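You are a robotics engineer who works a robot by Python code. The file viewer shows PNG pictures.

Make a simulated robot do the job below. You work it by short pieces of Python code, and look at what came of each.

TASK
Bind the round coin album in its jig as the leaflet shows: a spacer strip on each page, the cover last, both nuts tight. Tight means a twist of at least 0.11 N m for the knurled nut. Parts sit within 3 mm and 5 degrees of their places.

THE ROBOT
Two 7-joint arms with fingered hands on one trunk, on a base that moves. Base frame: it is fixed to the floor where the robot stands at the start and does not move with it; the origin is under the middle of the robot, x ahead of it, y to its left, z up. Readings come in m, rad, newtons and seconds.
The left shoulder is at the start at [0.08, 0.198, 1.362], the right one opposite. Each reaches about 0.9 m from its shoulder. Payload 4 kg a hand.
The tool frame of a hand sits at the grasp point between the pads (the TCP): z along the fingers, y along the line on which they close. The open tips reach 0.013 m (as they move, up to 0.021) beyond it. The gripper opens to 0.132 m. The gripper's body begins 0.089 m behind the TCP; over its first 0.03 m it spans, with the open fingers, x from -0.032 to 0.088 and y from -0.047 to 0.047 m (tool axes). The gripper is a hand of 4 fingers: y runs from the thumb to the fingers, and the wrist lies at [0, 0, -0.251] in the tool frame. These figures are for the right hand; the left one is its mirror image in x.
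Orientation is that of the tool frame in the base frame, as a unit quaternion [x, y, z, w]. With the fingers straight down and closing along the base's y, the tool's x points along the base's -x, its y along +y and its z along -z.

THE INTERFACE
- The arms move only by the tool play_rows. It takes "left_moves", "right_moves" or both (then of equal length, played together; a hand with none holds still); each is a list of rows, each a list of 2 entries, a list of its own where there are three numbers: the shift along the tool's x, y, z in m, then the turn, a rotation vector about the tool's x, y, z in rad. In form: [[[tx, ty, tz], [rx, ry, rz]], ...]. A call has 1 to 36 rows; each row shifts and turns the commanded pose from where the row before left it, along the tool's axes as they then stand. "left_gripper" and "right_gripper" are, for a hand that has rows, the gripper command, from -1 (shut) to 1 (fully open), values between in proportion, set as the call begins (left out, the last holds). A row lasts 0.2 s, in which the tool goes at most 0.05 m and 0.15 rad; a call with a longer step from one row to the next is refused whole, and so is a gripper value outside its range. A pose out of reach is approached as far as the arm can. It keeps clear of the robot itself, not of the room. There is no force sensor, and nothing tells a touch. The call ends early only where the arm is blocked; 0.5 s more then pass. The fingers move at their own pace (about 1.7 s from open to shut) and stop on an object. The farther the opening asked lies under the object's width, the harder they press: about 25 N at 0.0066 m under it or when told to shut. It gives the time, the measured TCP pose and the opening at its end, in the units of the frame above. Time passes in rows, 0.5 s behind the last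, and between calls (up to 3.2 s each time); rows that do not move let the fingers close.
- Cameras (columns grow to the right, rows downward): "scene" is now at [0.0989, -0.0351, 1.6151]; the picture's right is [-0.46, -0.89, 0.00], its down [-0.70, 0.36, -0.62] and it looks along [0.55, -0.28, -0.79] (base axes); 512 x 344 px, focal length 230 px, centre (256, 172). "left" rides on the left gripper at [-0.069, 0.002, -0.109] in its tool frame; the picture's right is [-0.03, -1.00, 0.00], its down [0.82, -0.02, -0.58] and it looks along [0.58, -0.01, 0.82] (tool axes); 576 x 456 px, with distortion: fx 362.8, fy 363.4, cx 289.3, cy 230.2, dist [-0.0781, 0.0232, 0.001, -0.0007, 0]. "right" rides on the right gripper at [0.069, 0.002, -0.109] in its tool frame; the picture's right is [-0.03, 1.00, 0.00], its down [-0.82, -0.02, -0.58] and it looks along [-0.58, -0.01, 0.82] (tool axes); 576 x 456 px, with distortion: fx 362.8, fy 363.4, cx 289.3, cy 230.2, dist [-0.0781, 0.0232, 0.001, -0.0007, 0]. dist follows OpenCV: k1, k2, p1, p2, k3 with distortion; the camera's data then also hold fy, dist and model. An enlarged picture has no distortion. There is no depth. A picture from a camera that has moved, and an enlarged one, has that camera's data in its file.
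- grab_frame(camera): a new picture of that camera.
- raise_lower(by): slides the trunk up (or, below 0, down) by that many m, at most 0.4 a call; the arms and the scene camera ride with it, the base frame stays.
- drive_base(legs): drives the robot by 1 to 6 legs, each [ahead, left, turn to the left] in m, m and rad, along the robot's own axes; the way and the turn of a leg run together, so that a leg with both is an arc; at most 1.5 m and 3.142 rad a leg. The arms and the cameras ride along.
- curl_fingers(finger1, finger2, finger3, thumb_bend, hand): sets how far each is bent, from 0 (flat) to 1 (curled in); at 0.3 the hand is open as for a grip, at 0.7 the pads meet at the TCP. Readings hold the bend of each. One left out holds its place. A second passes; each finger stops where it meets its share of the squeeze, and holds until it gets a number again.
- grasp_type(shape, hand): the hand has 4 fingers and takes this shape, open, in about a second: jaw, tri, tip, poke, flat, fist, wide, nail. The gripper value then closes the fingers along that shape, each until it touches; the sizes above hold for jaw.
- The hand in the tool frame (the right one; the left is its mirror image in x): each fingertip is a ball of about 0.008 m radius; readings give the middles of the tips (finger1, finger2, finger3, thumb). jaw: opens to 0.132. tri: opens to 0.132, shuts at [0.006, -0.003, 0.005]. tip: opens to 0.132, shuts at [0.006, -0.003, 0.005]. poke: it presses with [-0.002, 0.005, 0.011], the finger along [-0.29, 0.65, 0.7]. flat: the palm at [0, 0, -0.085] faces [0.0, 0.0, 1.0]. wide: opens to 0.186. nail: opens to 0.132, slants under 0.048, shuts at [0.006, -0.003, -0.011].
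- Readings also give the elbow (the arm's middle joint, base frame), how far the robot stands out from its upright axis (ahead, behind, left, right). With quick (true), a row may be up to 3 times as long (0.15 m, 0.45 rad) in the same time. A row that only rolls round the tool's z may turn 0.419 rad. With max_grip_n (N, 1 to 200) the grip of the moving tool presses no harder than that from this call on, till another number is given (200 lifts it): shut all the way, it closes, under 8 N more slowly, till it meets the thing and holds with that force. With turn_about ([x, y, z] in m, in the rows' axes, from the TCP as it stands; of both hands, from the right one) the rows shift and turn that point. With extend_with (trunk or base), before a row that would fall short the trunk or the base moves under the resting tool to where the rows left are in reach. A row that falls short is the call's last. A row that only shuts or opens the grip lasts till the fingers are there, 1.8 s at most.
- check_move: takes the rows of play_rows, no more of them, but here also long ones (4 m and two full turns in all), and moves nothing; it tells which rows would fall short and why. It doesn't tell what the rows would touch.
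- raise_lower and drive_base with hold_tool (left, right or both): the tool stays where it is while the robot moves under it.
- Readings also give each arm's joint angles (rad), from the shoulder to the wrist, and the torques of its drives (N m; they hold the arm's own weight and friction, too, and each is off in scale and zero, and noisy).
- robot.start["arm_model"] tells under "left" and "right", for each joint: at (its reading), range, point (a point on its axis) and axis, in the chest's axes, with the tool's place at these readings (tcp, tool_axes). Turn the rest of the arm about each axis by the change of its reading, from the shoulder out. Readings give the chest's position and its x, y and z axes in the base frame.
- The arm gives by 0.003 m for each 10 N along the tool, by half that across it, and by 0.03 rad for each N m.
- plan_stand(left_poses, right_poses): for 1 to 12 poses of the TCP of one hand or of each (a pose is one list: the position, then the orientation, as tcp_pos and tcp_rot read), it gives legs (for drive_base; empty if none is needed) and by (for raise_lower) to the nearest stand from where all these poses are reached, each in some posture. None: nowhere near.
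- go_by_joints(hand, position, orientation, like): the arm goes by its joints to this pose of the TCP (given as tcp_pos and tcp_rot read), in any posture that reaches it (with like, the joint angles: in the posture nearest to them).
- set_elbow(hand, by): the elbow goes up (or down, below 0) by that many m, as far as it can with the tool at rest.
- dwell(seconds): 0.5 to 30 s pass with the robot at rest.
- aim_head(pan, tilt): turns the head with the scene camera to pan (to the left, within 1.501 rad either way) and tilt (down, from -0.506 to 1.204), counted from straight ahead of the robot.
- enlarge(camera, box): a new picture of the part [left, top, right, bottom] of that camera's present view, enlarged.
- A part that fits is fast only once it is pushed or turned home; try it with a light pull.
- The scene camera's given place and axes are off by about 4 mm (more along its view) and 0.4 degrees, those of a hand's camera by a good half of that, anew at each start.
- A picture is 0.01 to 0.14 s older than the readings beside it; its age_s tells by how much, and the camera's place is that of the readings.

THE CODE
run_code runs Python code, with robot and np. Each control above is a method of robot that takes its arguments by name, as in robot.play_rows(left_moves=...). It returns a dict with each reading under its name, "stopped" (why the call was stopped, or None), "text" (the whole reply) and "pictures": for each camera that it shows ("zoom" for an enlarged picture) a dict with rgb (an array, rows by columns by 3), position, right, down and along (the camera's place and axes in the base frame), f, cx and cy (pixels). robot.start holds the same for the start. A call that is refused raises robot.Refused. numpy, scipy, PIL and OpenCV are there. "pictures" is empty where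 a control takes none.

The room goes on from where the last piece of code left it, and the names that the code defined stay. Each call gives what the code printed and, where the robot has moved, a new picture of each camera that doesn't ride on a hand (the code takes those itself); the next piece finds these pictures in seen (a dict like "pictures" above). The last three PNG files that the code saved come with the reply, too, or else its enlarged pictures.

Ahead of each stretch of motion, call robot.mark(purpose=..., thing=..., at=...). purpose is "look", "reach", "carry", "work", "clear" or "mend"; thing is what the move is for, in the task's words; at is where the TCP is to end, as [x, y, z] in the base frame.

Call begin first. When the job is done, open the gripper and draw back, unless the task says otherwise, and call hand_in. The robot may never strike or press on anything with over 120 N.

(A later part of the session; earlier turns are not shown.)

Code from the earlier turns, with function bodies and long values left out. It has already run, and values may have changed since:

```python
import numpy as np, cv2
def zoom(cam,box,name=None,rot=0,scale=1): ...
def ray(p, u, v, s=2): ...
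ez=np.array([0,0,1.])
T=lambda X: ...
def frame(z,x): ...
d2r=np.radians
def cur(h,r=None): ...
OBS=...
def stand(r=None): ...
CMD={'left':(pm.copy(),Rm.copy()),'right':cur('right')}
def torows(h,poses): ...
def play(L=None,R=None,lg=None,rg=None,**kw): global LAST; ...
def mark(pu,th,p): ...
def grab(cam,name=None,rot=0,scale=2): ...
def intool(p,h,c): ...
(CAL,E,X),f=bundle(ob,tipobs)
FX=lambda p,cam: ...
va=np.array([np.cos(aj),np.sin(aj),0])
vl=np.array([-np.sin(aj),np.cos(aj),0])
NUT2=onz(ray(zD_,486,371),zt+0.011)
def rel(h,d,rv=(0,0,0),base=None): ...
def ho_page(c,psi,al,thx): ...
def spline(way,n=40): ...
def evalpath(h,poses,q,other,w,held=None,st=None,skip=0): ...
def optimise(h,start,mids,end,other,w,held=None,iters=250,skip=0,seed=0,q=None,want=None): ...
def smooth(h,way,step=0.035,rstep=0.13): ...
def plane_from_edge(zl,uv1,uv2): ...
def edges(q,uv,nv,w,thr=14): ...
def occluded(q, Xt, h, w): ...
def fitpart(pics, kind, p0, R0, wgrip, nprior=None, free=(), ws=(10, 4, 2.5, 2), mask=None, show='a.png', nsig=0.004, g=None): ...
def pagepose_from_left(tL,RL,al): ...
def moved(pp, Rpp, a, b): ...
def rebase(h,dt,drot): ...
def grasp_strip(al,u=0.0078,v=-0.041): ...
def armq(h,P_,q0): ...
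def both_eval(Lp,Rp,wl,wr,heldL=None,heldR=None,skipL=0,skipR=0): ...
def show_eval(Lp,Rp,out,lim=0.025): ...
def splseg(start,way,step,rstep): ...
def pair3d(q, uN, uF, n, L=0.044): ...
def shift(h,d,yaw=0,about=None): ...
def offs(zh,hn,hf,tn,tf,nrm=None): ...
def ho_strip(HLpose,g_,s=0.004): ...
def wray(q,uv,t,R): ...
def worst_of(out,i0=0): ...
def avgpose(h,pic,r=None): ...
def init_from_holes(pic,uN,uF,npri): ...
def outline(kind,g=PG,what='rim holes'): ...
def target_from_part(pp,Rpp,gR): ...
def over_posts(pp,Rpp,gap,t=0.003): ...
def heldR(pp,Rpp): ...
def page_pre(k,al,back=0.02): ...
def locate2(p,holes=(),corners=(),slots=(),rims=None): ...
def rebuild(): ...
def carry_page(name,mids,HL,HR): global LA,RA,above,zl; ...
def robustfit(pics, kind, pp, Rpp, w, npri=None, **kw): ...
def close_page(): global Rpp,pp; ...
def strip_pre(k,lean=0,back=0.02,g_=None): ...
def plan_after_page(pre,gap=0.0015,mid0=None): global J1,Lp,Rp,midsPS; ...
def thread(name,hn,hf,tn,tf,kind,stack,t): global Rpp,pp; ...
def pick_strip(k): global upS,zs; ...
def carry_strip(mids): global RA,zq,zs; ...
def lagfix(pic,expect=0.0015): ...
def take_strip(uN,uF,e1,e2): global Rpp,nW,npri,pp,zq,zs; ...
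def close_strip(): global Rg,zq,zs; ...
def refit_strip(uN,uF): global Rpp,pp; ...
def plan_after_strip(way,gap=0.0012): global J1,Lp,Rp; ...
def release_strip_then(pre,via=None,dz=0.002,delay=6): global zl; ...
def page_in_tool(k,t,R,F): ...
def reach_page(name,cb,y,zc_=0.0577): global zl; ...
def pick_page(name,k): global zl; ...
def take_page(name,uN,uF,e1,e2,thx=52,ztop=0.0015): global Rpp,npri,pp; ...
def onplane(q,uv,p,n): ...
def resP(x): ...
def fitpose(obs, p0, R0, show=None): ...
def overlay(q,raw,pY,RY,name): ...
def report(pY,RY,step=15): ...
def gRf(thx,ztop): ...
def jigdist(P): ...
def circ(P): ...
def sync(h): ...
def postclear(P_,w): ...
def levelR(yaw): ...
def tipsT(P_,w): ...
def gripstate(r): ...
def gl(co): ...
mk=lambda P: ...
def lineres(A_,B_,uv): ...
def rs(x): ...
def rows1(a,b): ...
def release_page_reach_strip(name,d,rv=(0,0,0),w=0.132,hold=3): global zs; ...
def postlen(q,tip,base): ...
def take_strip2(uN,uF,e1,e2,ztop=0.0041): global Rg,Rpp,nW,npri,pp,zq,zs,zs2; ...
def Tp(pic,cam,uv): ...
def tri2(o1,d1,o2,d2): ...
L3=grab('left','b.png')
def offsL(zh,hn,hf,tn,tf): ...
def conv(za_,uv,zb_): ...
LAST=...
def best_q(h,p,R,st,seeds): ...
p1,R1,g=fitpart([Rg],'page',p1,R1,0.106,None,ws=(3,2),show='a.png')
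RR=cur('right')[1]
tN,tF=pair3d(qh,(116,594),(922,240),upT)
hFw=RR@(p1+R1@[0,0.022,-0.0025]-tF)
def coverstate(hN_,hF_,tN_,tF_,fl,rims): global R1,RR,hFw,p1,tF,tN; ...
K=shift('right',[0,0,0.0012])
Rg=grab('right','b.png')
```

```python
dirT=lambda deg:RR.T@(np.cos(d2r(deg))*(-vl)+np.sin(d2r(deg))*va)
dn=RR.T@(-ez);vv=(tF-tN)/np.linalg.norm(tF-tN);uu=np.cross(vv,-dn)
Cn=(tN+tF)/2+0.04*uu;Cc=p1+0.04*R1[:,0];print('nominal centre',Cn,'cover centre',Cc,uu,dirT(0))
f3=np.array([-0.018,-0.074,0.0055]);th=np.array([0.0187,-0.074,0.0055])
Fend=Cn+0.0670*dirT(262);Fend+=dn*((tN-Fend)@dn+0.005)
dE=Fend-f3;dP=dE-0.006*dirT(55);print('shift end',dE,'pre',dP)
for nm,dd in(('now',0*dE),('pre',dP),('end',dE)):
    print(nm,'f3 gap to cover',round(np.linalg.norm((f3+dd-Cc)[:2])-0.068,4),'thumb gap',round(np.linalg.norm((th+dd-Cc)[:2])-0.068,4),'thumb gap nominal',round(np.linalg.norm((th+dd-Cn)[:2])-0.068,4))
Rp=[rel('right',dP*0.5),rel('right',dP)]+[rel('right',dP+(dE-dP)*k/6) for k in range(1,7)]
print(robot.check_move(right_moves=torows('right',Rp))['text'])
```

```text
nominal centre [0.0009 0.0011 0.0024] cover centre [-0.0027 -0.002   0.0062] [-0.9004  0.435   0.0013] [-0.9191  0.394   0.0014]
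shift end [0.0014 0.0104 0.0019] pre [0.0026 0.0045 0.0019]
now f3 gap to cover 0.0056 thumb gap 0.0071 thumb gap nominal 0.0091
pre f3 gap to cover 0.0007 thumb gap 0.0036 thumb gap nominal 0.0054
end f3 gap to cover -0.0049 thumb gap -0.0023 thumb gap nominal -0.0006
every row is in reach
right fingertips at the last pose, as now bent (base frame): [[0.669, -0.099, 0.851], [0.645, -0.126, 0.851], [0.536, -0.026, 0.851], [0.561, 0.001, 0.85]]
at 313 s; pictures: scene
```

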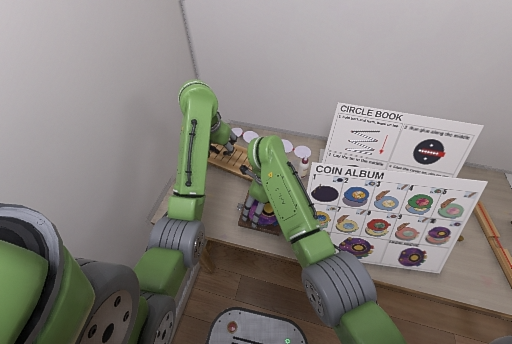

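```python
Cn=np.array([0.0001,0.0004,0.0024])
Fend=Cn+0.0672*dirT(256);Fend+=dn*((tN-Fend)@dn+0.005)
dE=Fend-f3;dP=dE-0.0055*dirT(52);print('shift end',dE,'pre',dP)
for nm,dd in(('now',0*dE),('pre',dP),('end',dE)):
    print(nm,'f3 gap to cover',round(np.linalg.norm((f3+dd-Cc)[:2])-0.068,4),'thumb gap',round(np.linalg.norm((th+dd-Cc)[:2])-0.068,4),'thumb gap nominal',round(np.linalg.norm((th+dd-Cn)[:2])-0.068,4))
assert np.linalg.norm(dE)<0.016 and dE[2]<0.003
Rp=[rel('right',dP*[0.6,0.2,0.6]),rel('right',dP)]+[rel('right',dP+(dE-dP)*k/6) for k in range(1,7)]
mark('mend','cover',Rp[-1][0]);r=play(None,Rp);print(LAST['right_fingertips'])
Rg=grab('right','b.png')
```

```text
shift end [0.0074 0.0081 0.0019] pre [0.0088 0.0028 0.0019]
now f3 gap to cover 0.0056 thumb gap 0.0071 thumb gap nominal 0.0087
pre f3 gap to cover 0.0016 thumb gap 0.0075 thumb gap nominal 0.0087
end f3 gap to cover -0.0036 thumb gap 0.0021 thumb gap nominal 0.0032
right T [0.0088 0.0021 0.8561] err mm [-0.5 -2.2  0.6] deg [-0.09  0.32  0.16] w 0.1319 q [-0.583, -0.026, 1.255, 0.546, 2.351, 2.218, -2.894]
t 314.6 chest [0.132, 0.0167, 1.2719]
[[0.0188, 0.0743, 0.0052], [-0.0182, 0.0737, 0.0052], [-0.0181, -0.0747, 0.0045], [0.019, -0.0738, 0.0058]]
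at 315 s; pictures: scene, b.png
```

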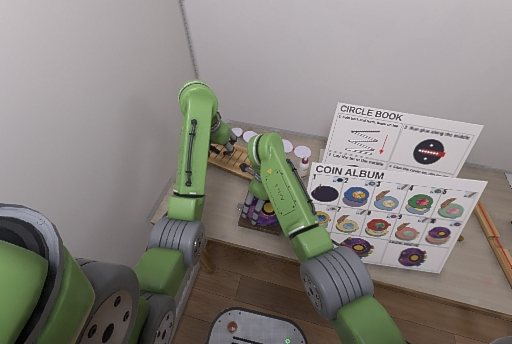

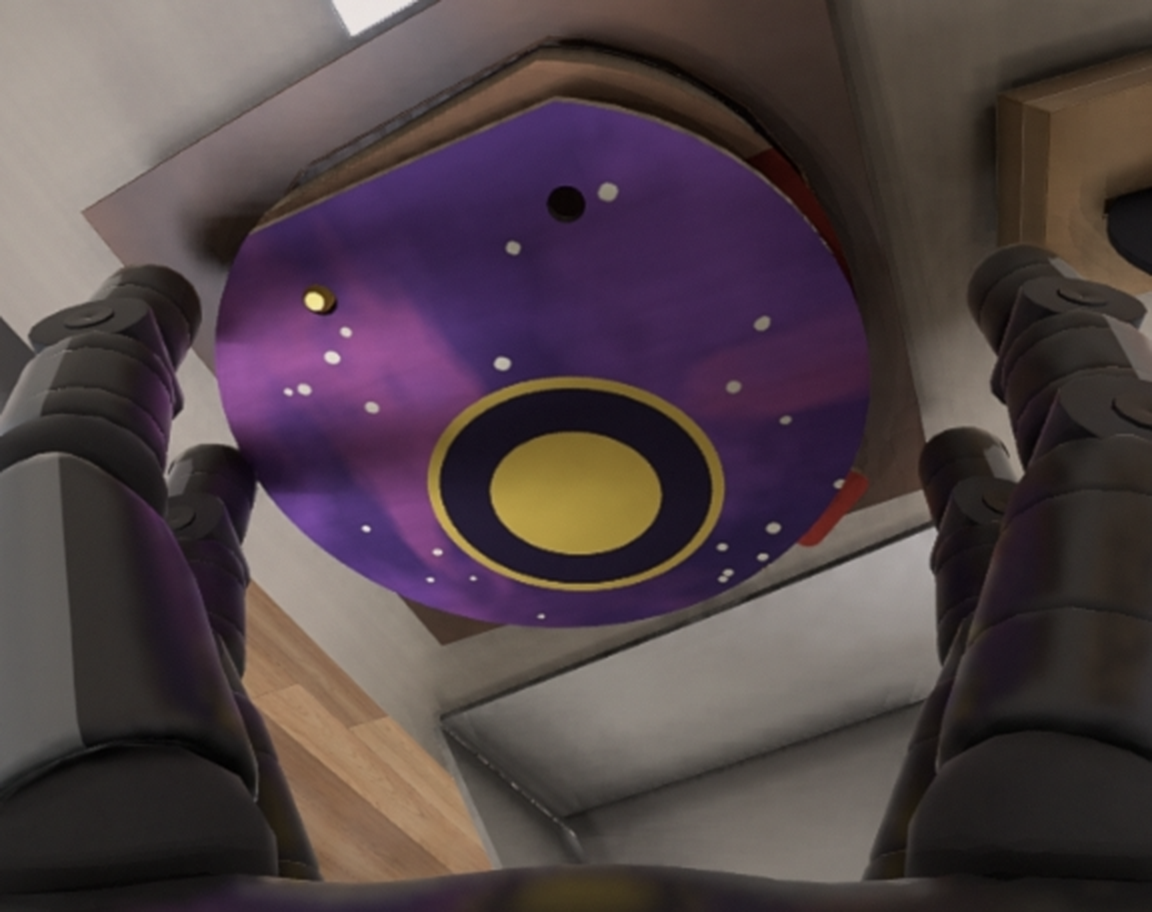

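```python
Rg=grab('right','b.png');zh=zoom('right',[140,45,345,195],'c.png',0,2)
```

```text
at 315 s; pictures: b.png, c.png
```

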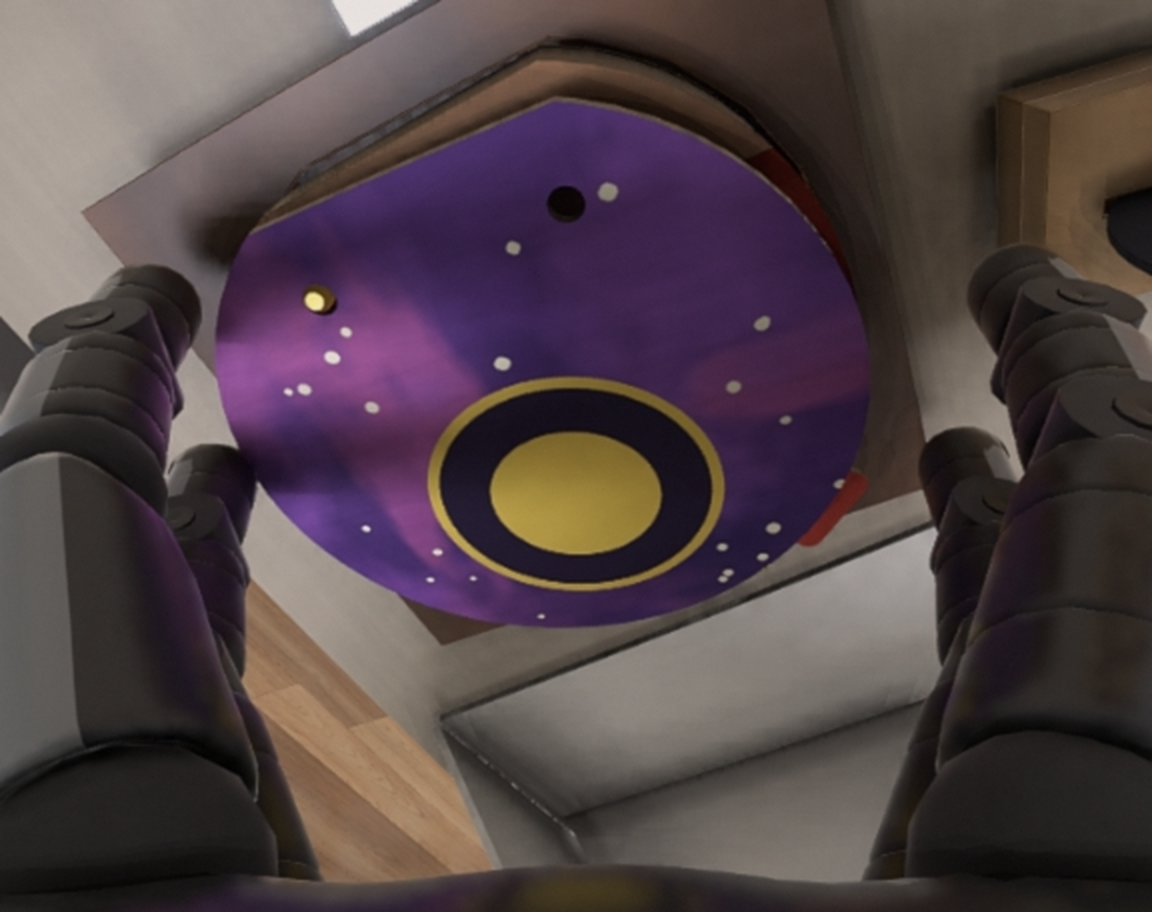

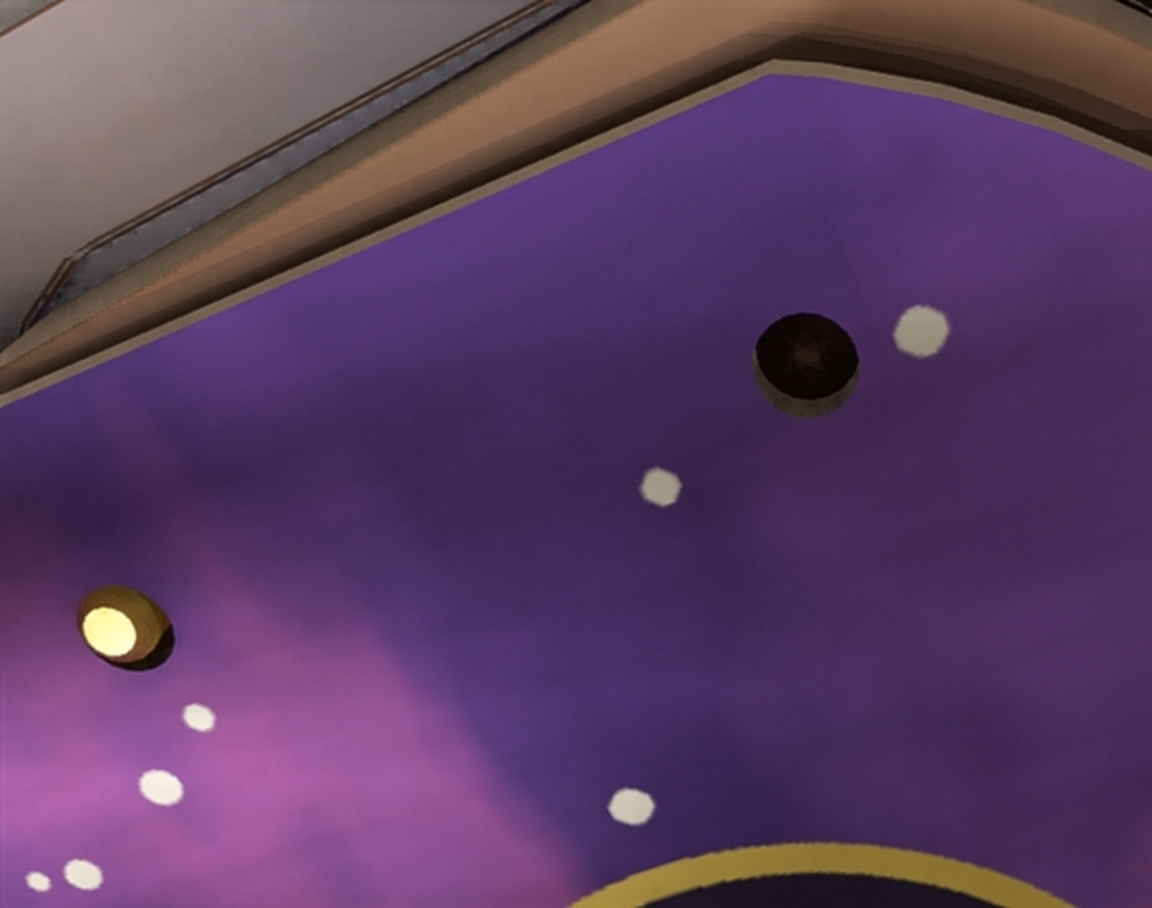

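```python
def coverstate2(hN_,hF_,tN_,fl,rims,tz=None,ang=65.5):
    global p1,R1,tN,tF,RR,hFw,Cn,Cc
    qh=intool(zh,'right',CAL['right']);qg=intool(Rg,'right',CAL['right'])
    obs=[(qh,'hN',hN_),(qh,'hF',hF_)]+[(qh,'flat',u) for u in fl]+[(qg,'rim',u) for u in rims]
    p1,R1=fitpose(obs,p1,R1);print('by hand',p1,R1[:,2],np.degrees(np.arctan2(R1[1,1],R1[0,1])))
    p2,R2,g=fitpart([Rg],'page',p1,R1,0.132,None,ws=(2,),show='a.png');print('edges',p2,R2[:,2],np.degrees(np.arctan2(R2[1,1],R2[0,1])))
    RR=cur('right')[1];upT=RR.T@ez
    tN=onplane(qh,tN_,np.array([0.027,-0.036,tz]),upT);vv=np.array([np.cos(d2r(ang)),np.sin(d2r(ang)),0]);tF=tN+0.044*vv
    for t_ in(tN,tF):print('tip in cover frame mm',np.round(R1.T@(t_-p1)*1e3,2), 'tool',t_)
    Cn=(tN+tF)/2+0.04*np.array([-vv[1],vv[0],0]);Cc=p1+0.04*R1[:,0];print('Cn',Cn,'Cc',Cc)
    for nm,f in zip(('f1','f2','f3','th'),LAST['right_fingertips']):
        u=R1.T@(np.array(f)-p1);print(nm,'ang',round(np.degrees(np.arctan2(u[1],u[0]-0.04))%360),'r',round(np.hypot(u[1],0.04-u[0]),4),'ball above mid-plane mm',round((u[2]+0.00125)*1e3,1))
p1=p1-dE
coverstate2((126,629),(806,365),(109,631),[(100,365),(700,105)],[(217,350),(400,593),(520,623),(580,627),(780,560),(869,370),(820,235),(700,135)],tz=0.0023-0.0015)
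zs=zoom('scene',[232,185,292,230],'b.png',0,2);La=grab('left','c.png')
```

```text
res [ 0.2 -0.1 -0.  -0.1  0.1  0.2  0.  -0.1  0.4 -0.1 -0.4  0.5  0.  -0.6]
by hand [ 0.0277 -0.0225  0.001 ] [-0.1126 -0.0472 -0.9925] 69.41393815233458
fit n [137] med res 0.69 inliers 0.74 {}
edges [ 0.0278 -0.0225  0.0007] [-0.113  -0.0393 -0.9928] 69.63651075240584
tip in cover frame mm [ -0.94 -22.01   1.93] tool [ 0.0206 -0.0434  0.0008]
tip in cover frame mm [-3.6  21.73 -2.02] tool [ 0.0389 -0.0034  0.0008]
Cn [-0.0066 -0.0068  0.0008] Cc [-0.0095 -0.0082  0.0045]
f1 ang 88 r 0.0869 ball above mid-plane mm -6.5
f2 ang 63 r 0.0823 ball above mid-plane mm -2.3
f3 ang 256 r 0.0669 ball above mid-plane mm 5.4
th ang 226 r 0.0715 ball above mid-plane mm -0.2
at 315 s; pictures: a.png, b.png, c.png
```

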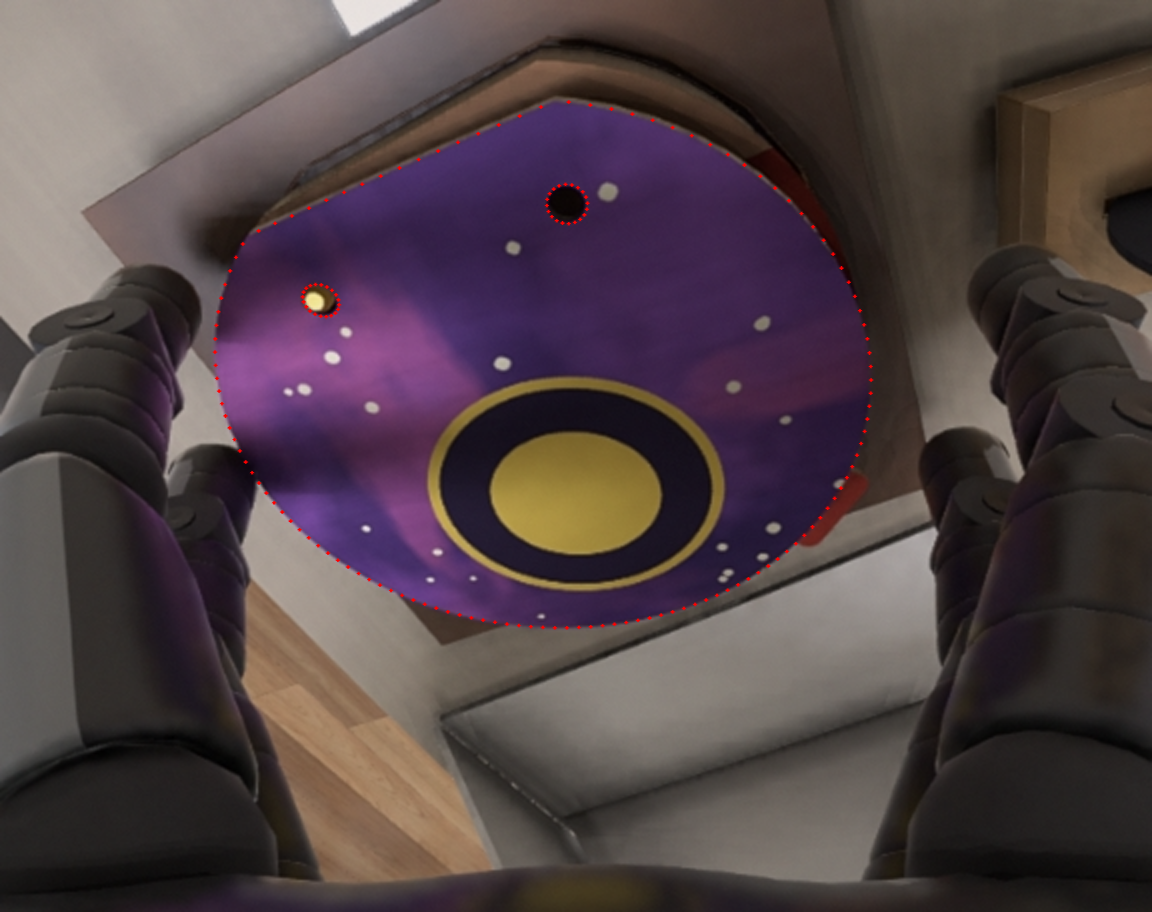

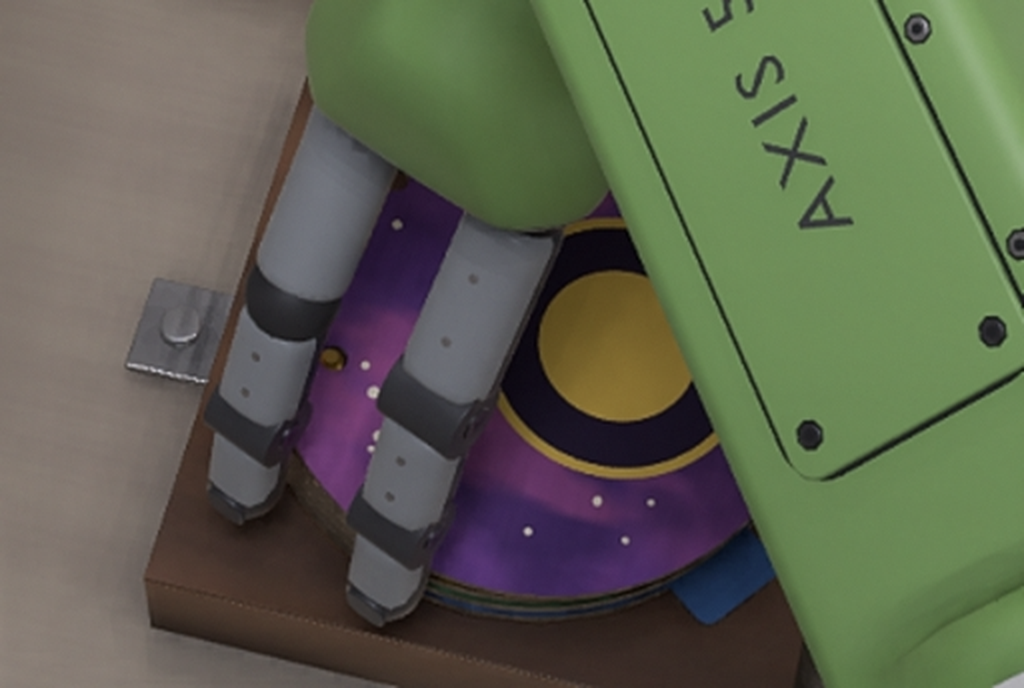

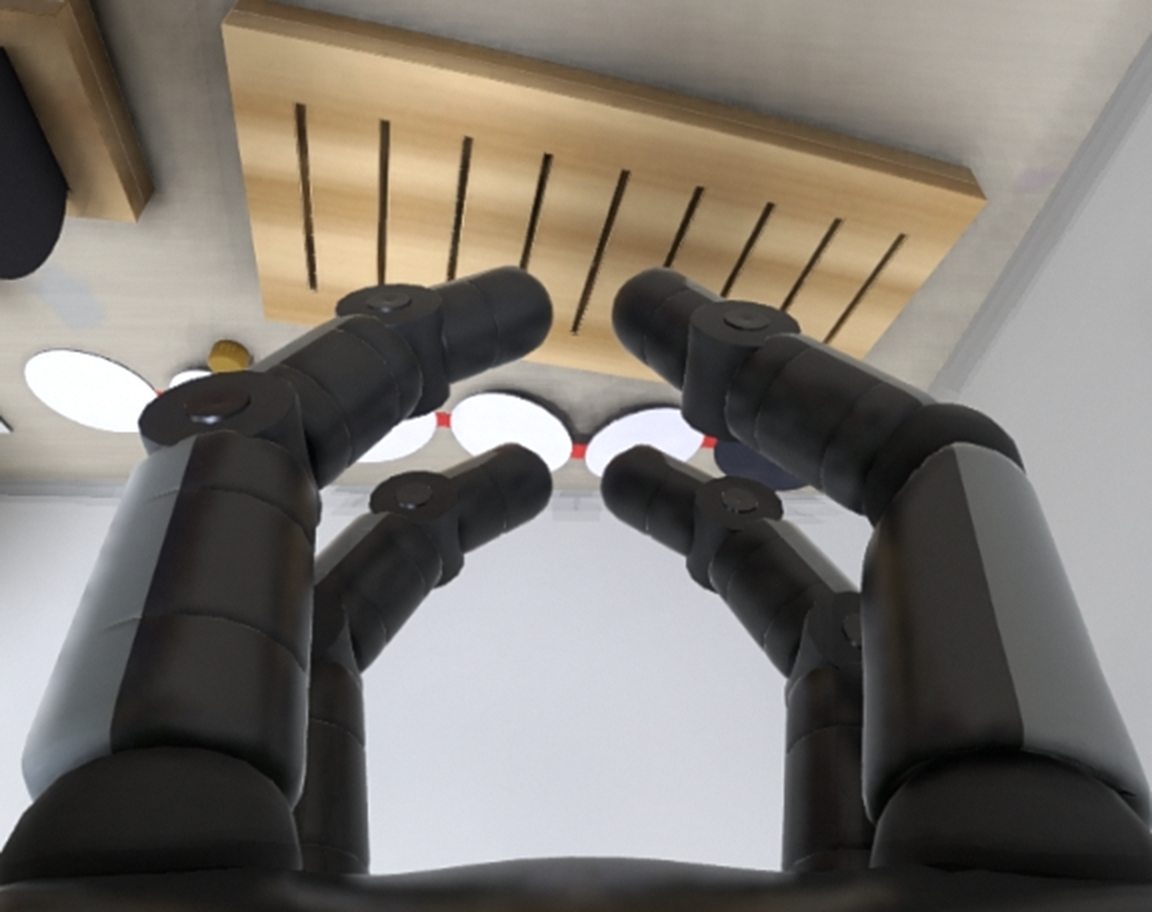

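```python
dE=0.0032*dirT(60)+0.0012*dn
Rp=[rel('right',dE*k/4) for k in range(1,5)]
mark('mend','cover',Rp[-1][0]);r=play(None,Rp);print(LAST['right_fingertips'])
```

```text
right T [0.0107 0.0014 0.853 ] err mm [-1.1 -1.1 -1.3] deg [-0.09  0.32  0.16] w 0.1319 q [-0.578, -0.016, 1.243, 0.541, 2.356, 2.211, -2.896]
t 315.8 chest [0.1319, 0.0167, 1.2719]
[[0.0188, 0.0743, 0.0052], [-0.0182, 0.0737, 0.0052], [-0.0181, -0.0747, 0.0045], [0.019, -0.0738, 0.0058]]
at 316 s; pictures: scene
```

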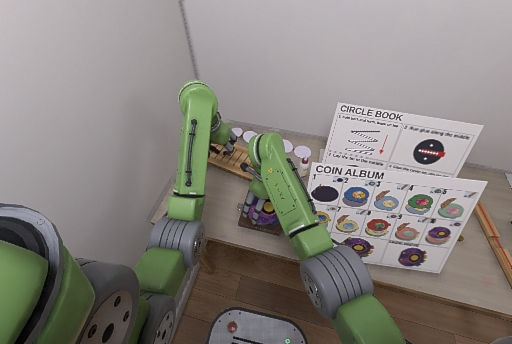

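```python
Rg=grab('right','b.png');zh=zoom('right',[130,50,335,200],'c.png',0,2)
```

```text
at 316 s; pictures: b.png, c.png
```

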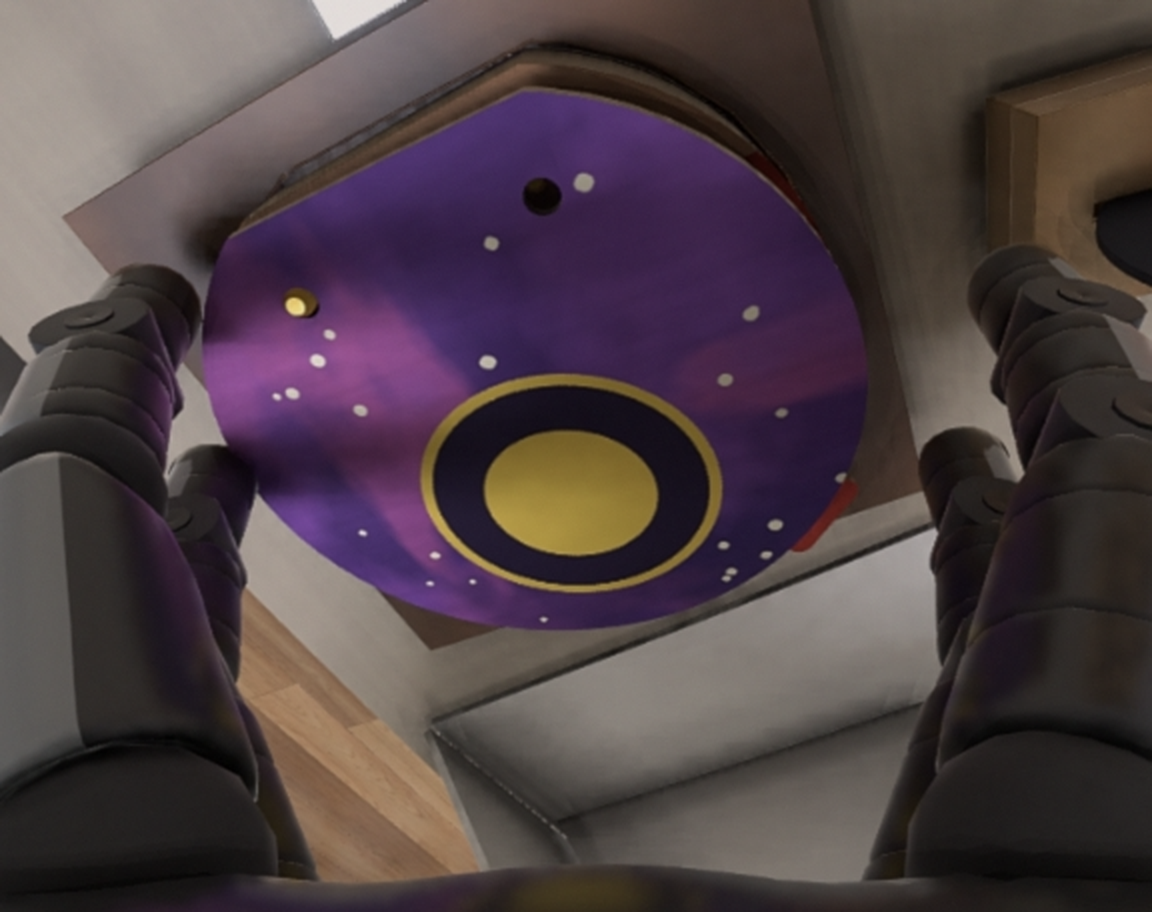

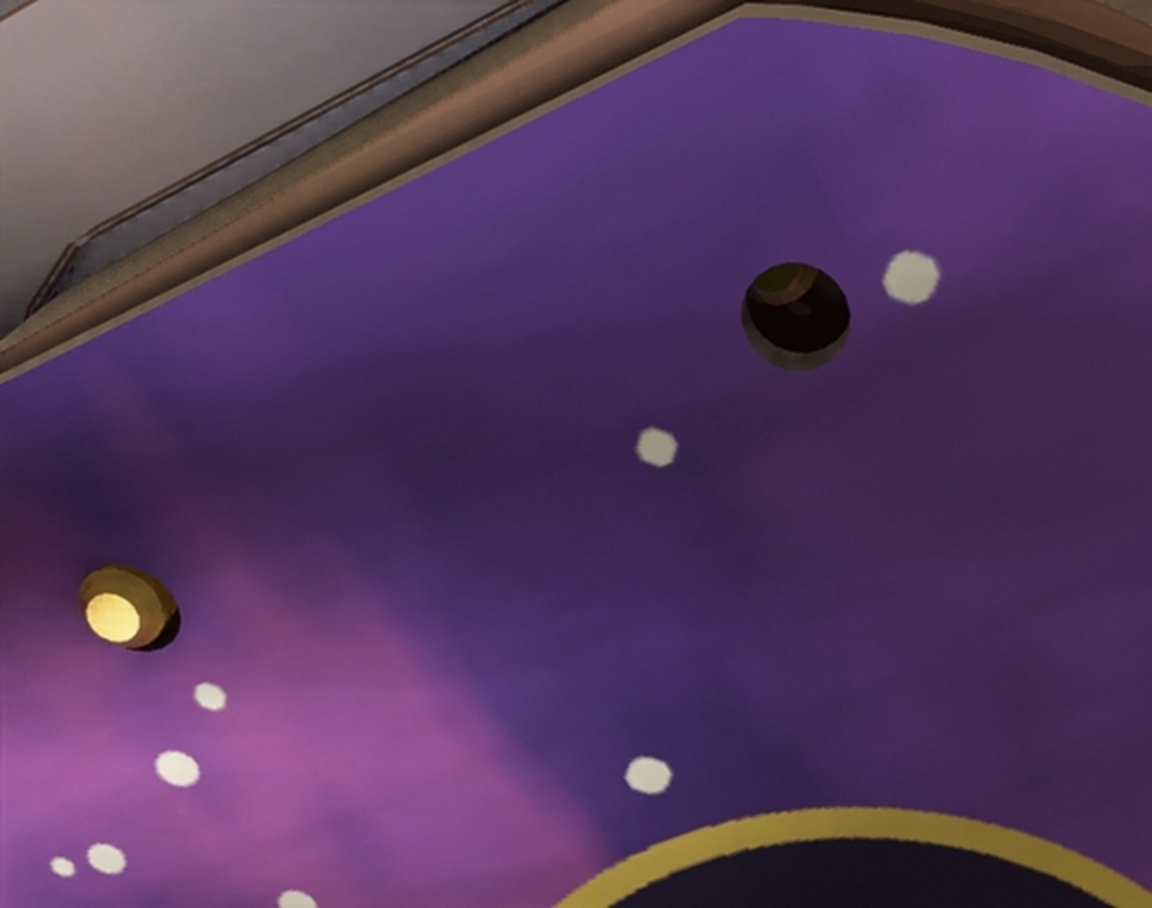

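```python
qh=intool(zh,'right',CAL['right']);RR=cur('right')[1];upT=RR.T@ez
tN,tF=pair3d(qh,(113,618),(778,266),upT);print(tN,tF)
piv=CMD['right'][0]+CMD['right'][1]@tN
Rp=[shift('right',0.0003*va*k/4,d2r(2.7)*k/4,piv) for k in(1,2,3,4)]
assert np.linalg.norm(Rp[-1][0]-CMD['right'][0])<0.004
mark('mend','cover',Rp[-1][0]);r=play(None,Rp);print(LAST['right_fingertips'])
```

```text
[ 0.0205 -0.0461 -0.0008] [ 0.0391 -0.0062 -0.0008]
right T [0.0148 0.003  0.8555] err mm [ 0.8 -1.8  1.2] deg [-0.26  0.11  0.23] w 0.1319 q [-0.578, -0.002, 1.237, 0.529, 2.361, 2.199, -2.939]
t 316.9 chest [0.1318, 0.0166, 1.2719]
[[0.0188, 0.0743, 0.0052], [-0.0182, 0.0737, 0.0052], [-0.0181, -0.0751, 0.0049], [0.019, -0.0738, 0.0058]]
at 317 s; pictures: scene
```

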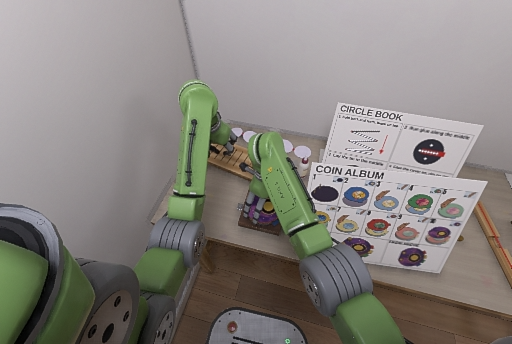

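```python
Rg=grab('right','b.png');zh=zoom('right',[130,50,335,200],'c.png',0,2)
```

```text
at 319 s; pictures: b.png, c.png
```

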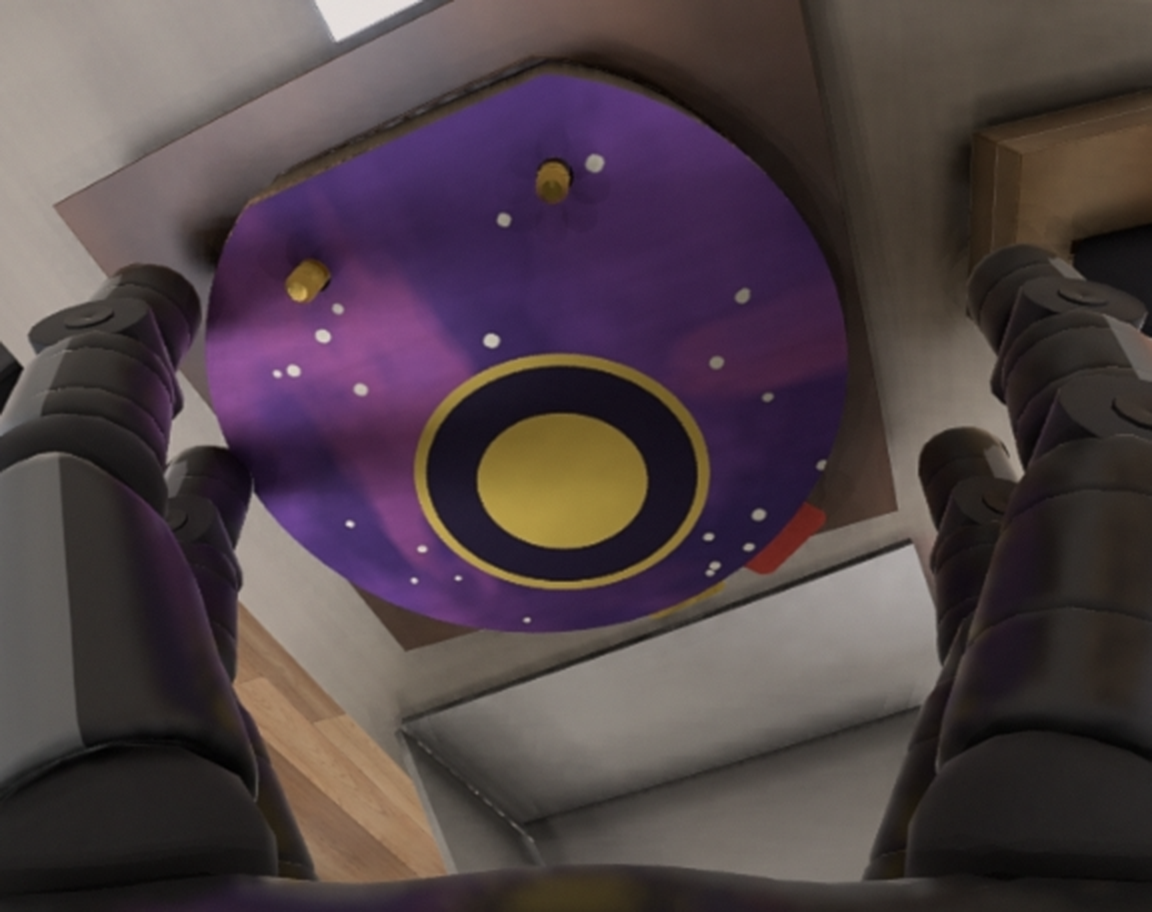

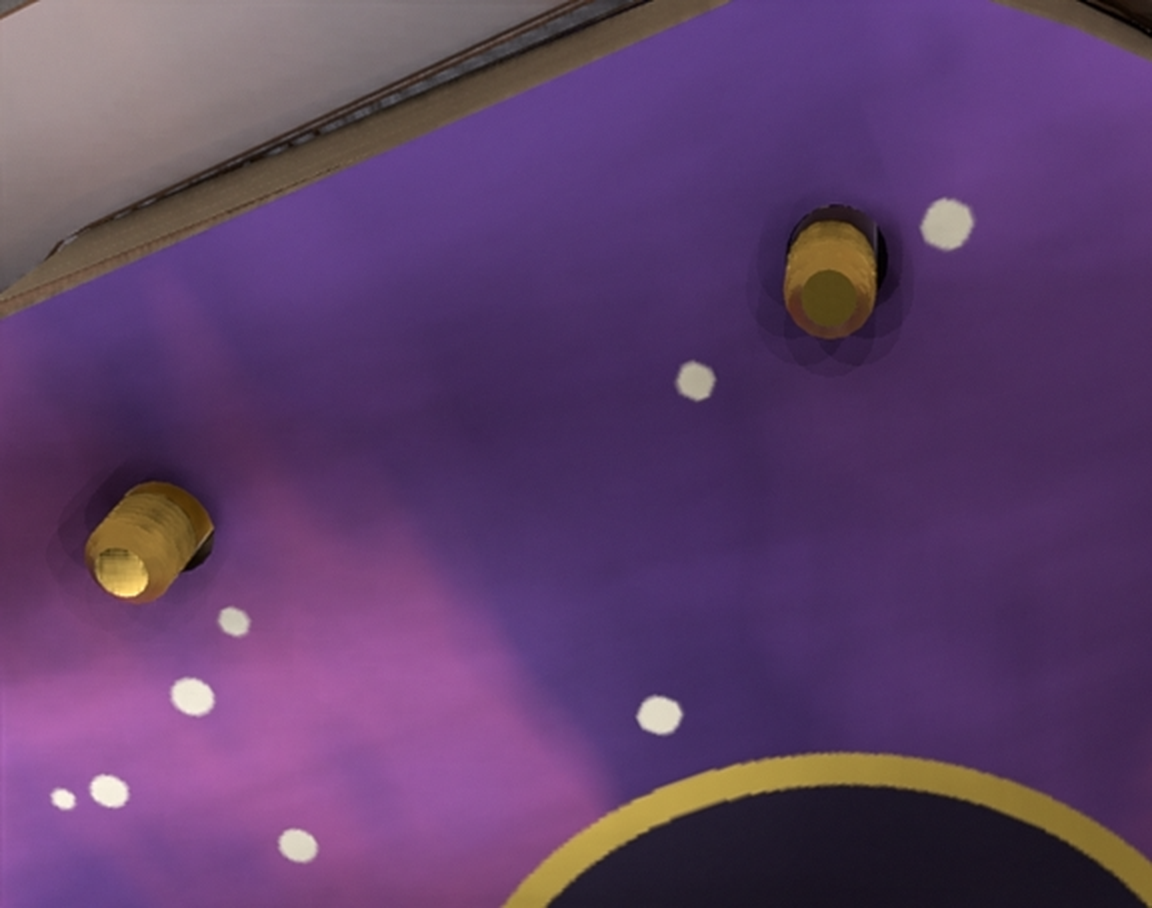

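```python
qh=intool(zh,'right',CAL['right']);RR=cur('right')[1];upT=RR.T@ez
tN,tF=pair3d(qh,(122,573),(829,297),upT);hN,hF=pair3d(qh,(163,527),(837,257),upT);print('post above cover mm',(hN-tN)[2]*1e3,(hF-tF)[2]*1e3,T(cur('right')[0]+RR@tN),T(cur('right')[0]+RR@tF))
print(OBS.keys());Lf=np.array([T(x) for x in OBS['leaf']]);print(Lf.min(0),Lf.max(0))
for z in(0.81,0.9,1.0,1.05,1.1):
    s=Lf[np.abs(Lf[:,2]-z)<0.006]
    if len(s):
        s1=s[s[:,0]<0.1];s2=s[s[:,0]>=0.1]
        for s_ in(s1,s2):
            if len(s_):print(z,s_[np.argmin(s_[:,1])],s_[np.argmax(s_[:,1])])
zs=zoom('scene',[400,160,512,290],'a.png',0,2);print(T(np.r_[NUT2[:2],0.8]))
za=zoom('scene',[445,225,475,250],'b.png',0,2)
```

```text
post above cover mm 6.824205753503801 6.823565952624302 [-0.0197  0.0402  0.8551] [0.0243 0.0391 0.8551]
dict_keys(['leaf', 'wall', 'table', 'jig', 'coin', 'bottle', 'rack'])
[-0.1112 -0.5495  0.8   ] [ 0.0879 -0.1115  1.0595]
0.81 [-0.0605 -0.5491  0.807 ] [-0.103  -0.1273  0.814 ]
0.9 [-0.0069 -0.5432  0.8982] [-0.0494 -0.1214  0.9052]
1.0 [ 0.0508 -0.5369  0.9963] [ 0.0084 -0.1151  1.0034]
1.05 [ 0.0797 -0.5338  1.0454] [ 0.0372 -0.112   1.0524]
[ 0.0627 -0.6309  0.8   ]
at 323 s; pictures: a.png, b.png
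```

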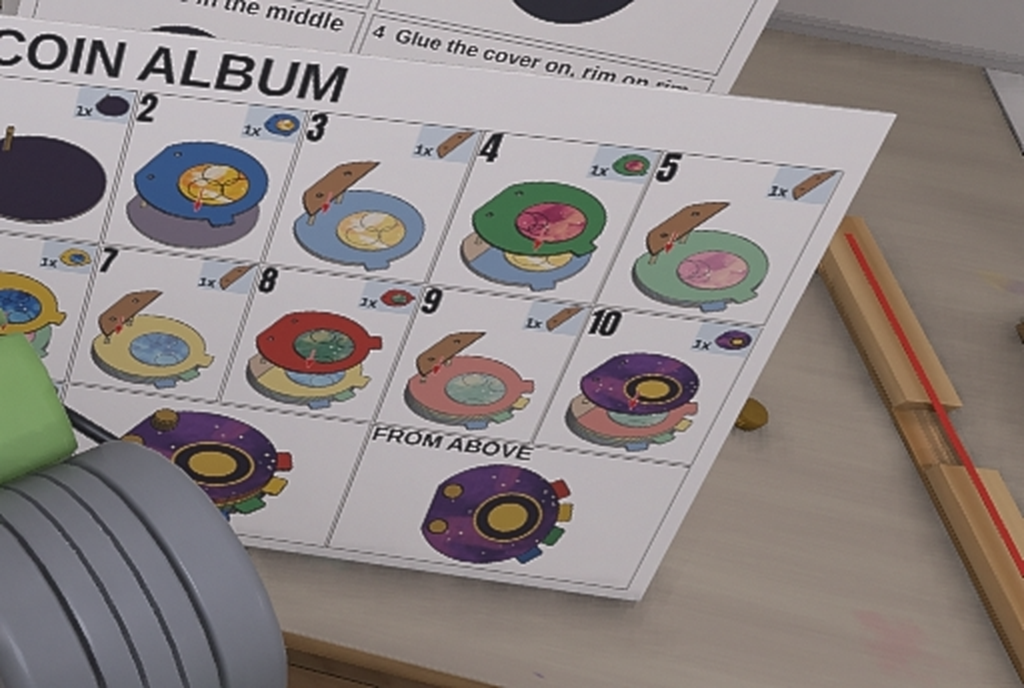

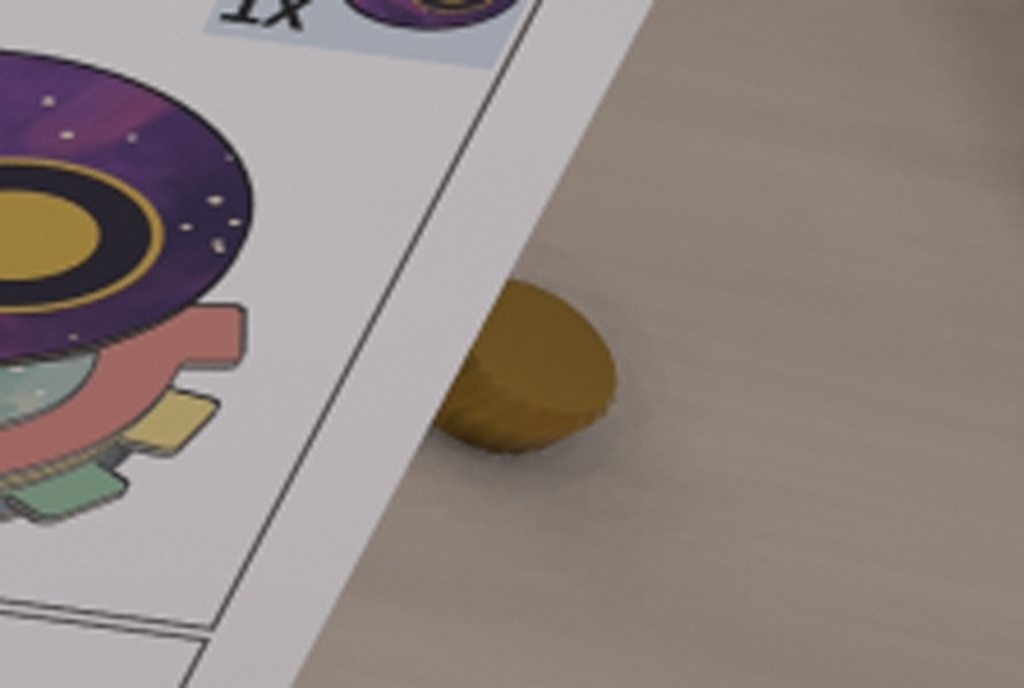

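```python
print([T(onplane(FX(zs,'scene'),u,0.8*ez,ez)) for u in[(822,262),(893,425),(985,640)]])
st0=stand()
def stT(da,dl,cz,hd=None):
    b=np.array(st0[:2])+da*va[:2]+dl*vl[:2];return (b[0],b[1],st0[2] if hd is None else hd,cz)
def dirW(deg): return np.cos(d2r(deg))*va+np.sin(d2r(deg))*vl
def nutpose(c,yaw,px,z):   # tool x at yaw (deg from va, to the left); nut at tool x=px
    R=frame(-ez,dirW(yaw));return np.r_[c[:2],z]-px*R[:,0],R
sR=[[-0.2,0.0,1.0,1.2,2.1,2.4,-2.0],[-0.6,-0.1,1.2,0.6,2.3,2.2,-1.7],[0.2,0.2,0.8,1.2,2.2,2.3,0.0]]
res=[]
for da in(0.04,0.08,0.12):
  for dl in(0,-0.08,-0.16):
    for cz in(1.28,1.36,1.42):
        s=stT(da,dl,cz);row=[]
        for yaw,px in((-90,-0.018),(180,0.018),(0,0.018)):
            b=None
            for q0 in sR:
                w_,q=evalpath('right',[nutpose(NUT2,yaw,px,0.80)],np.array(q0),None,0.03,st=s)
                if 'ik' not in w_ and (b is None or w_['leaf']>b[0]):b=(round(w_['leaf'],3),np.round(q,2))
            row.append(b and b[0]);
            if b:qq=b[1]
        w_,q=evalpath('right',[nutpose(X['tN'],0,0.018,0.85)],np.array(sR[1]),None,0.03,st=s)
        print(da,dl,cz,row,qq if any(row) else '', '| post',None if 'ik' in w_ else (round(w_['leaf'],3),w_['col'],np.round(q,2)))
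```

```text
[array([ 0.1921, -0.7129,  0.8   ]), array([ 0.0803, -0.7212,  0.8   ]), array([-0.0421, -0.7293,  0.8   ])]
0.04 0 1.28 [0.044, 0.022, 0.043] [ 0.8   0.28  0.99  0.24  2.56  1.83 -2.91] | post (0.107, 0.05, array([-0.77, -0.24,  1.3 ,  0.73,  2.33,  2.26, -1.56]))
0.04 0 1.36 [0.053, 0.031, 0.043] [ 0.8   0.43  0.47  0.53  2.62  1.71 -2.85] | post (0.107, 0.05, array([-0.77, -0.17,  1.06,  0.76,  2.47,  2.01, -1.42]))
0.04 0 1.42 [None, None, 0.043] [ 0.8   0.67  0.12  0.4   2.74  1.42 -2.73] | post (0.107, 0.05, array([-0.77, -0.08,  0.85,  0.74,  2.57,  1.82, -1.32]))
0.04 -0.08 1.28 [0.05, 0.028, 0.043] [ 0.68  0.02  0.95  0.73  2.42  2.1  -2.92] | post (0.107, 0.051, array([-0.89,  0.1 ,  1.06,  0.59,  2.37,  2.19, -1.41]))
0.04 -0.08 1.36 [0.056, 0.034, 0.043] [ 0.68  0.12  0.67  0.74  2.56  1.85 -2.79] | post (0.107, 0.051, array([-0.89,  0.16,  0.82,  0.61,  2.51,  1.94, -1.27]))
0.04 -0.08 1.42 [0.058, 0.037, 0.043] [ 0.68  0.26  0.44  0.66  2.66  1.62 -2.69] | post (0.107, 0.051, array([-0.89,  0.25,  0.62,  0.56,  2.61,  1.73, -1.17]))
0.04 -0.16 1.28 [0.058, 0.036, 0.043] [ 0.53 -0.19  1.05  0.88  2.38  2.17 -2.81] | post (0.104, 0.051, array([-0.97,  0.5 ,  0.72,  0.44,  2.46,  2.04, -1.24]))
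0.04 -0.16 1.36 [0.06, 0.039, 0.043] [ 0.53 -0.08  0.76  0.89  2.52  1.92 -2.67] | post (0.107, 0.051, array([-0.97,  0.6 ,  0.46,  0.4 ,  2.6 ,  1.76, -1.1 ]))
0.04 -0.16 1.42 [0.062, 0.041, 0.043] [ 0.53  0.04  0.55  0.83  2.62  1.7  -2.57] | post (0.107, 0.052, array([-0.97,  0.86,  0.08,  0.29,  2.73,  1.45, -0.97]))
0.08 0 1.28 [0.039, 0.016, 0.042] [ 0.86  0.1   1.16  0.29  2.54  1.87 -2.98] | post (0.107, 0.05, array([-0.85, -0.37,  1.37,  0.81,  2.31,  2.28, -1.51]))
0.08 0 1.36 [0.046, 0.025, 0.043] [ 0.86  0.21  0.87  0.28  2.65  1.63 -2.87] | post (0.107, 0.05, array([-0.85, -0.31,  1.13,  0.83,  2.46,  2.03, -1.35]))
0.08 0 1.42 [0.054, 0.032, 0.043] [ 0.86  0.41  0.35  0.54  2.69  1.54 -2.84] | post (0.107, 0.05, array([-0.85, -0.22,  0.93,  0.81,  2.56,  1.84, -1.26]))
0.08 -0.08 1.28 [0.045, 0.023, 0.043] [ 0.73 -0.15  1.06  0.82  2.4   2.14 -3.  ] | post (0.099, 0.05, array([-0.95, -0.02,  1.15,  0.66,  2.35,  2.23, -1.37]))
0.08 -0.08 1.36 [0.052, 0.03, 0.043] [ 0.73 -0.04  0.76  0.83  2.53  1.89 -2.87] | post (0.107, 0.05, array([-0.95,  0.03,  0.91,  0.67,  2.49,  1.98, -1.22]))
0.08 -0.08 1.42 [0.056, 0.034, 0.043] [ 0.73  0.08  0.54  0.77  2.63  1.68 -2.77] | post (0.107, 0.05, array([-0.95,  0.12,  0.71,  0.64,  2.59,  1.77, -1.12]))
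0.08 -0.16 1.28 [0.055, 0.032, 0.043] [ 0.57 -0.36  1.14  0.98  2.37  2.19 -2.87] | post (0.095, 0.05, array([-1.03,  0.37,  0.83,  0.5 ,  2.42,  2.1 , -1.21]))
0.08 -0.16 1.36 [0.058, 0.037, 0.043] [ 0.57 -0.24  0.84  0.99  2.51  1.95 -2.73] | post (0.105, 0.05, array([-1.03,  0.45,  0.59,  0.48,  2.56,  1.83, -1.07]))
0.08 -0.16 1.42 [0.06, 0.039, 0.043] [ 0.57 -0.12  0.63  0.94  2.61  1.74 -2.63] | post (0.107, 0.05, array([-1.03,  0.6 ,  0.33,  0.4 ,  2.67,  1.58, -0.96]))
0.12 0 1.28 [0.033, 0.011, 0.04] [ 0.92 -0.04  1.42  0.11  2.59  1.79 -3.  ] | post (0.099, 0.051, array([-0.93, -0.49,  1.42,  0.9 ,  2.3 ,  2.3 , -1.44]))
0.12 0 1.36 [0.04, 0.019, 0.042] [ 0.92  0.04  1.01  0.34  2.64  1.67 -2.95] | post (0.107, 0.052, array([-0.93, -0.42,  1.17,  0.91,  2.46,  2.04, -1.28]))
0.12 0 1.42 [0.047, 0.026, 0.043] [ 0.92  0.19  0.76  0.29  2.72  1.46 -2.87] | post (0.107, 0.051, array([-0.93, -0.33,  0.99,  0.87,  2.56,  1.85, -1.18]))
0.12 -0.08 1.28 [0.04, 0.018, 0.043] [ 0.8  -0.39  1.47  0.52  2.5   1.96 -2.96] | post (0.09, 0.05, array([-1.03, -0.13,  1.22,  0.71,  2.33,  2.26, -1.31]))
0.12 -0.08 1.36 [0.047, 0.025, 0.043] [ 0.8  -0.18  0.84  0.92  2.52  1.92 -2.94] | post (0.099, 0.05, array([-1.03, -0.07,  0.98,  0.73,  2.48,  2.01, -1.16]))
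0.12 -0.08 1.42 [0.052, 0.031, 0.043] [ 0.8  -0.06  0.62  0.87  2.62  1.72 -2.85] | post (0.106, 0.05, array([-1.03,  0.01,  0.78,  0.7 ,  2.58,  1.81, -1.06]))
0.12 -0.16 1.28 [0.051, 0.028, 0.043] [ 0.63 -0.52  1.21  1.07  2.36  2.2  -2.93] | post (0.086, 0.048, array([-1.1 ,  0.27,  0.92,  0.55,  2.4 ,  2.15, -1.17]))
0.12 -0.16 1.36 [0.056, 0.035, 0.043] [ 0.63 -0.39  0.9   1.09  2.5   1.96 -2.8 ] | post (0.097, 0.048, array([-1.1 ,  0.33,  0.68,  0.54,  2.54,  1.88, -1.02]))
0.12 -0.16 1.42 [0.058, 0.037, 0.043] [ 0.63 -0.27  0.69  1.04  2.6   1.76 -2.7 ] | post (0.104, 0.049, array([-1.1 ,  0.45,  0.46,  0.47,  2.64,  1.65, -0.92]))
at 323 s; pictures: none, as the robot has not moved
```

```python
zn=zoom('left',[94,160,134,195],'a.png',0,2)
q=intool(L3,'left',CAL['left']);ex=np.array([1.,0,0])
for un,uf in [((307,323),(348,520)),((864,333),(802,526))]:
    o1,d1=ray(q,*un);o2,d2=ray(q,*uf);print('nail DIP',tri2(o1+[0.018,0,0],d1,o2-[0.018,0,0],d2))
q=intool(La,'left',CAL['left'])
for un,uf in [((389,302),(414,495))]:
    o1,d1=ray(q,*un);o2,d2=ray(q,*uf);print('jaw DIP',tri2(o1+[0.018,0,0],d1,o2-[0.018,0,0],d2))
zs=zoom('scene',[270,143,290,163],'b.png',0,2)
zj=zoom('left',[215,205,365,265],'c.png',0,2)
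```

```text
nail DIP (array([-0.0082,  0.0392, -0.0173]), np.float64(0.0002288702256783765))
nail DIP (array([-0.0093, -0.0384, -0.0181]), np.float64(0.0016028167301290507))
jaw DIP (array([-0.0087,  0.029 , -0.0106]), np.float64(1.2102224887601294e-05))
at 327 s; pictures: a.png, b.png, c.png
```

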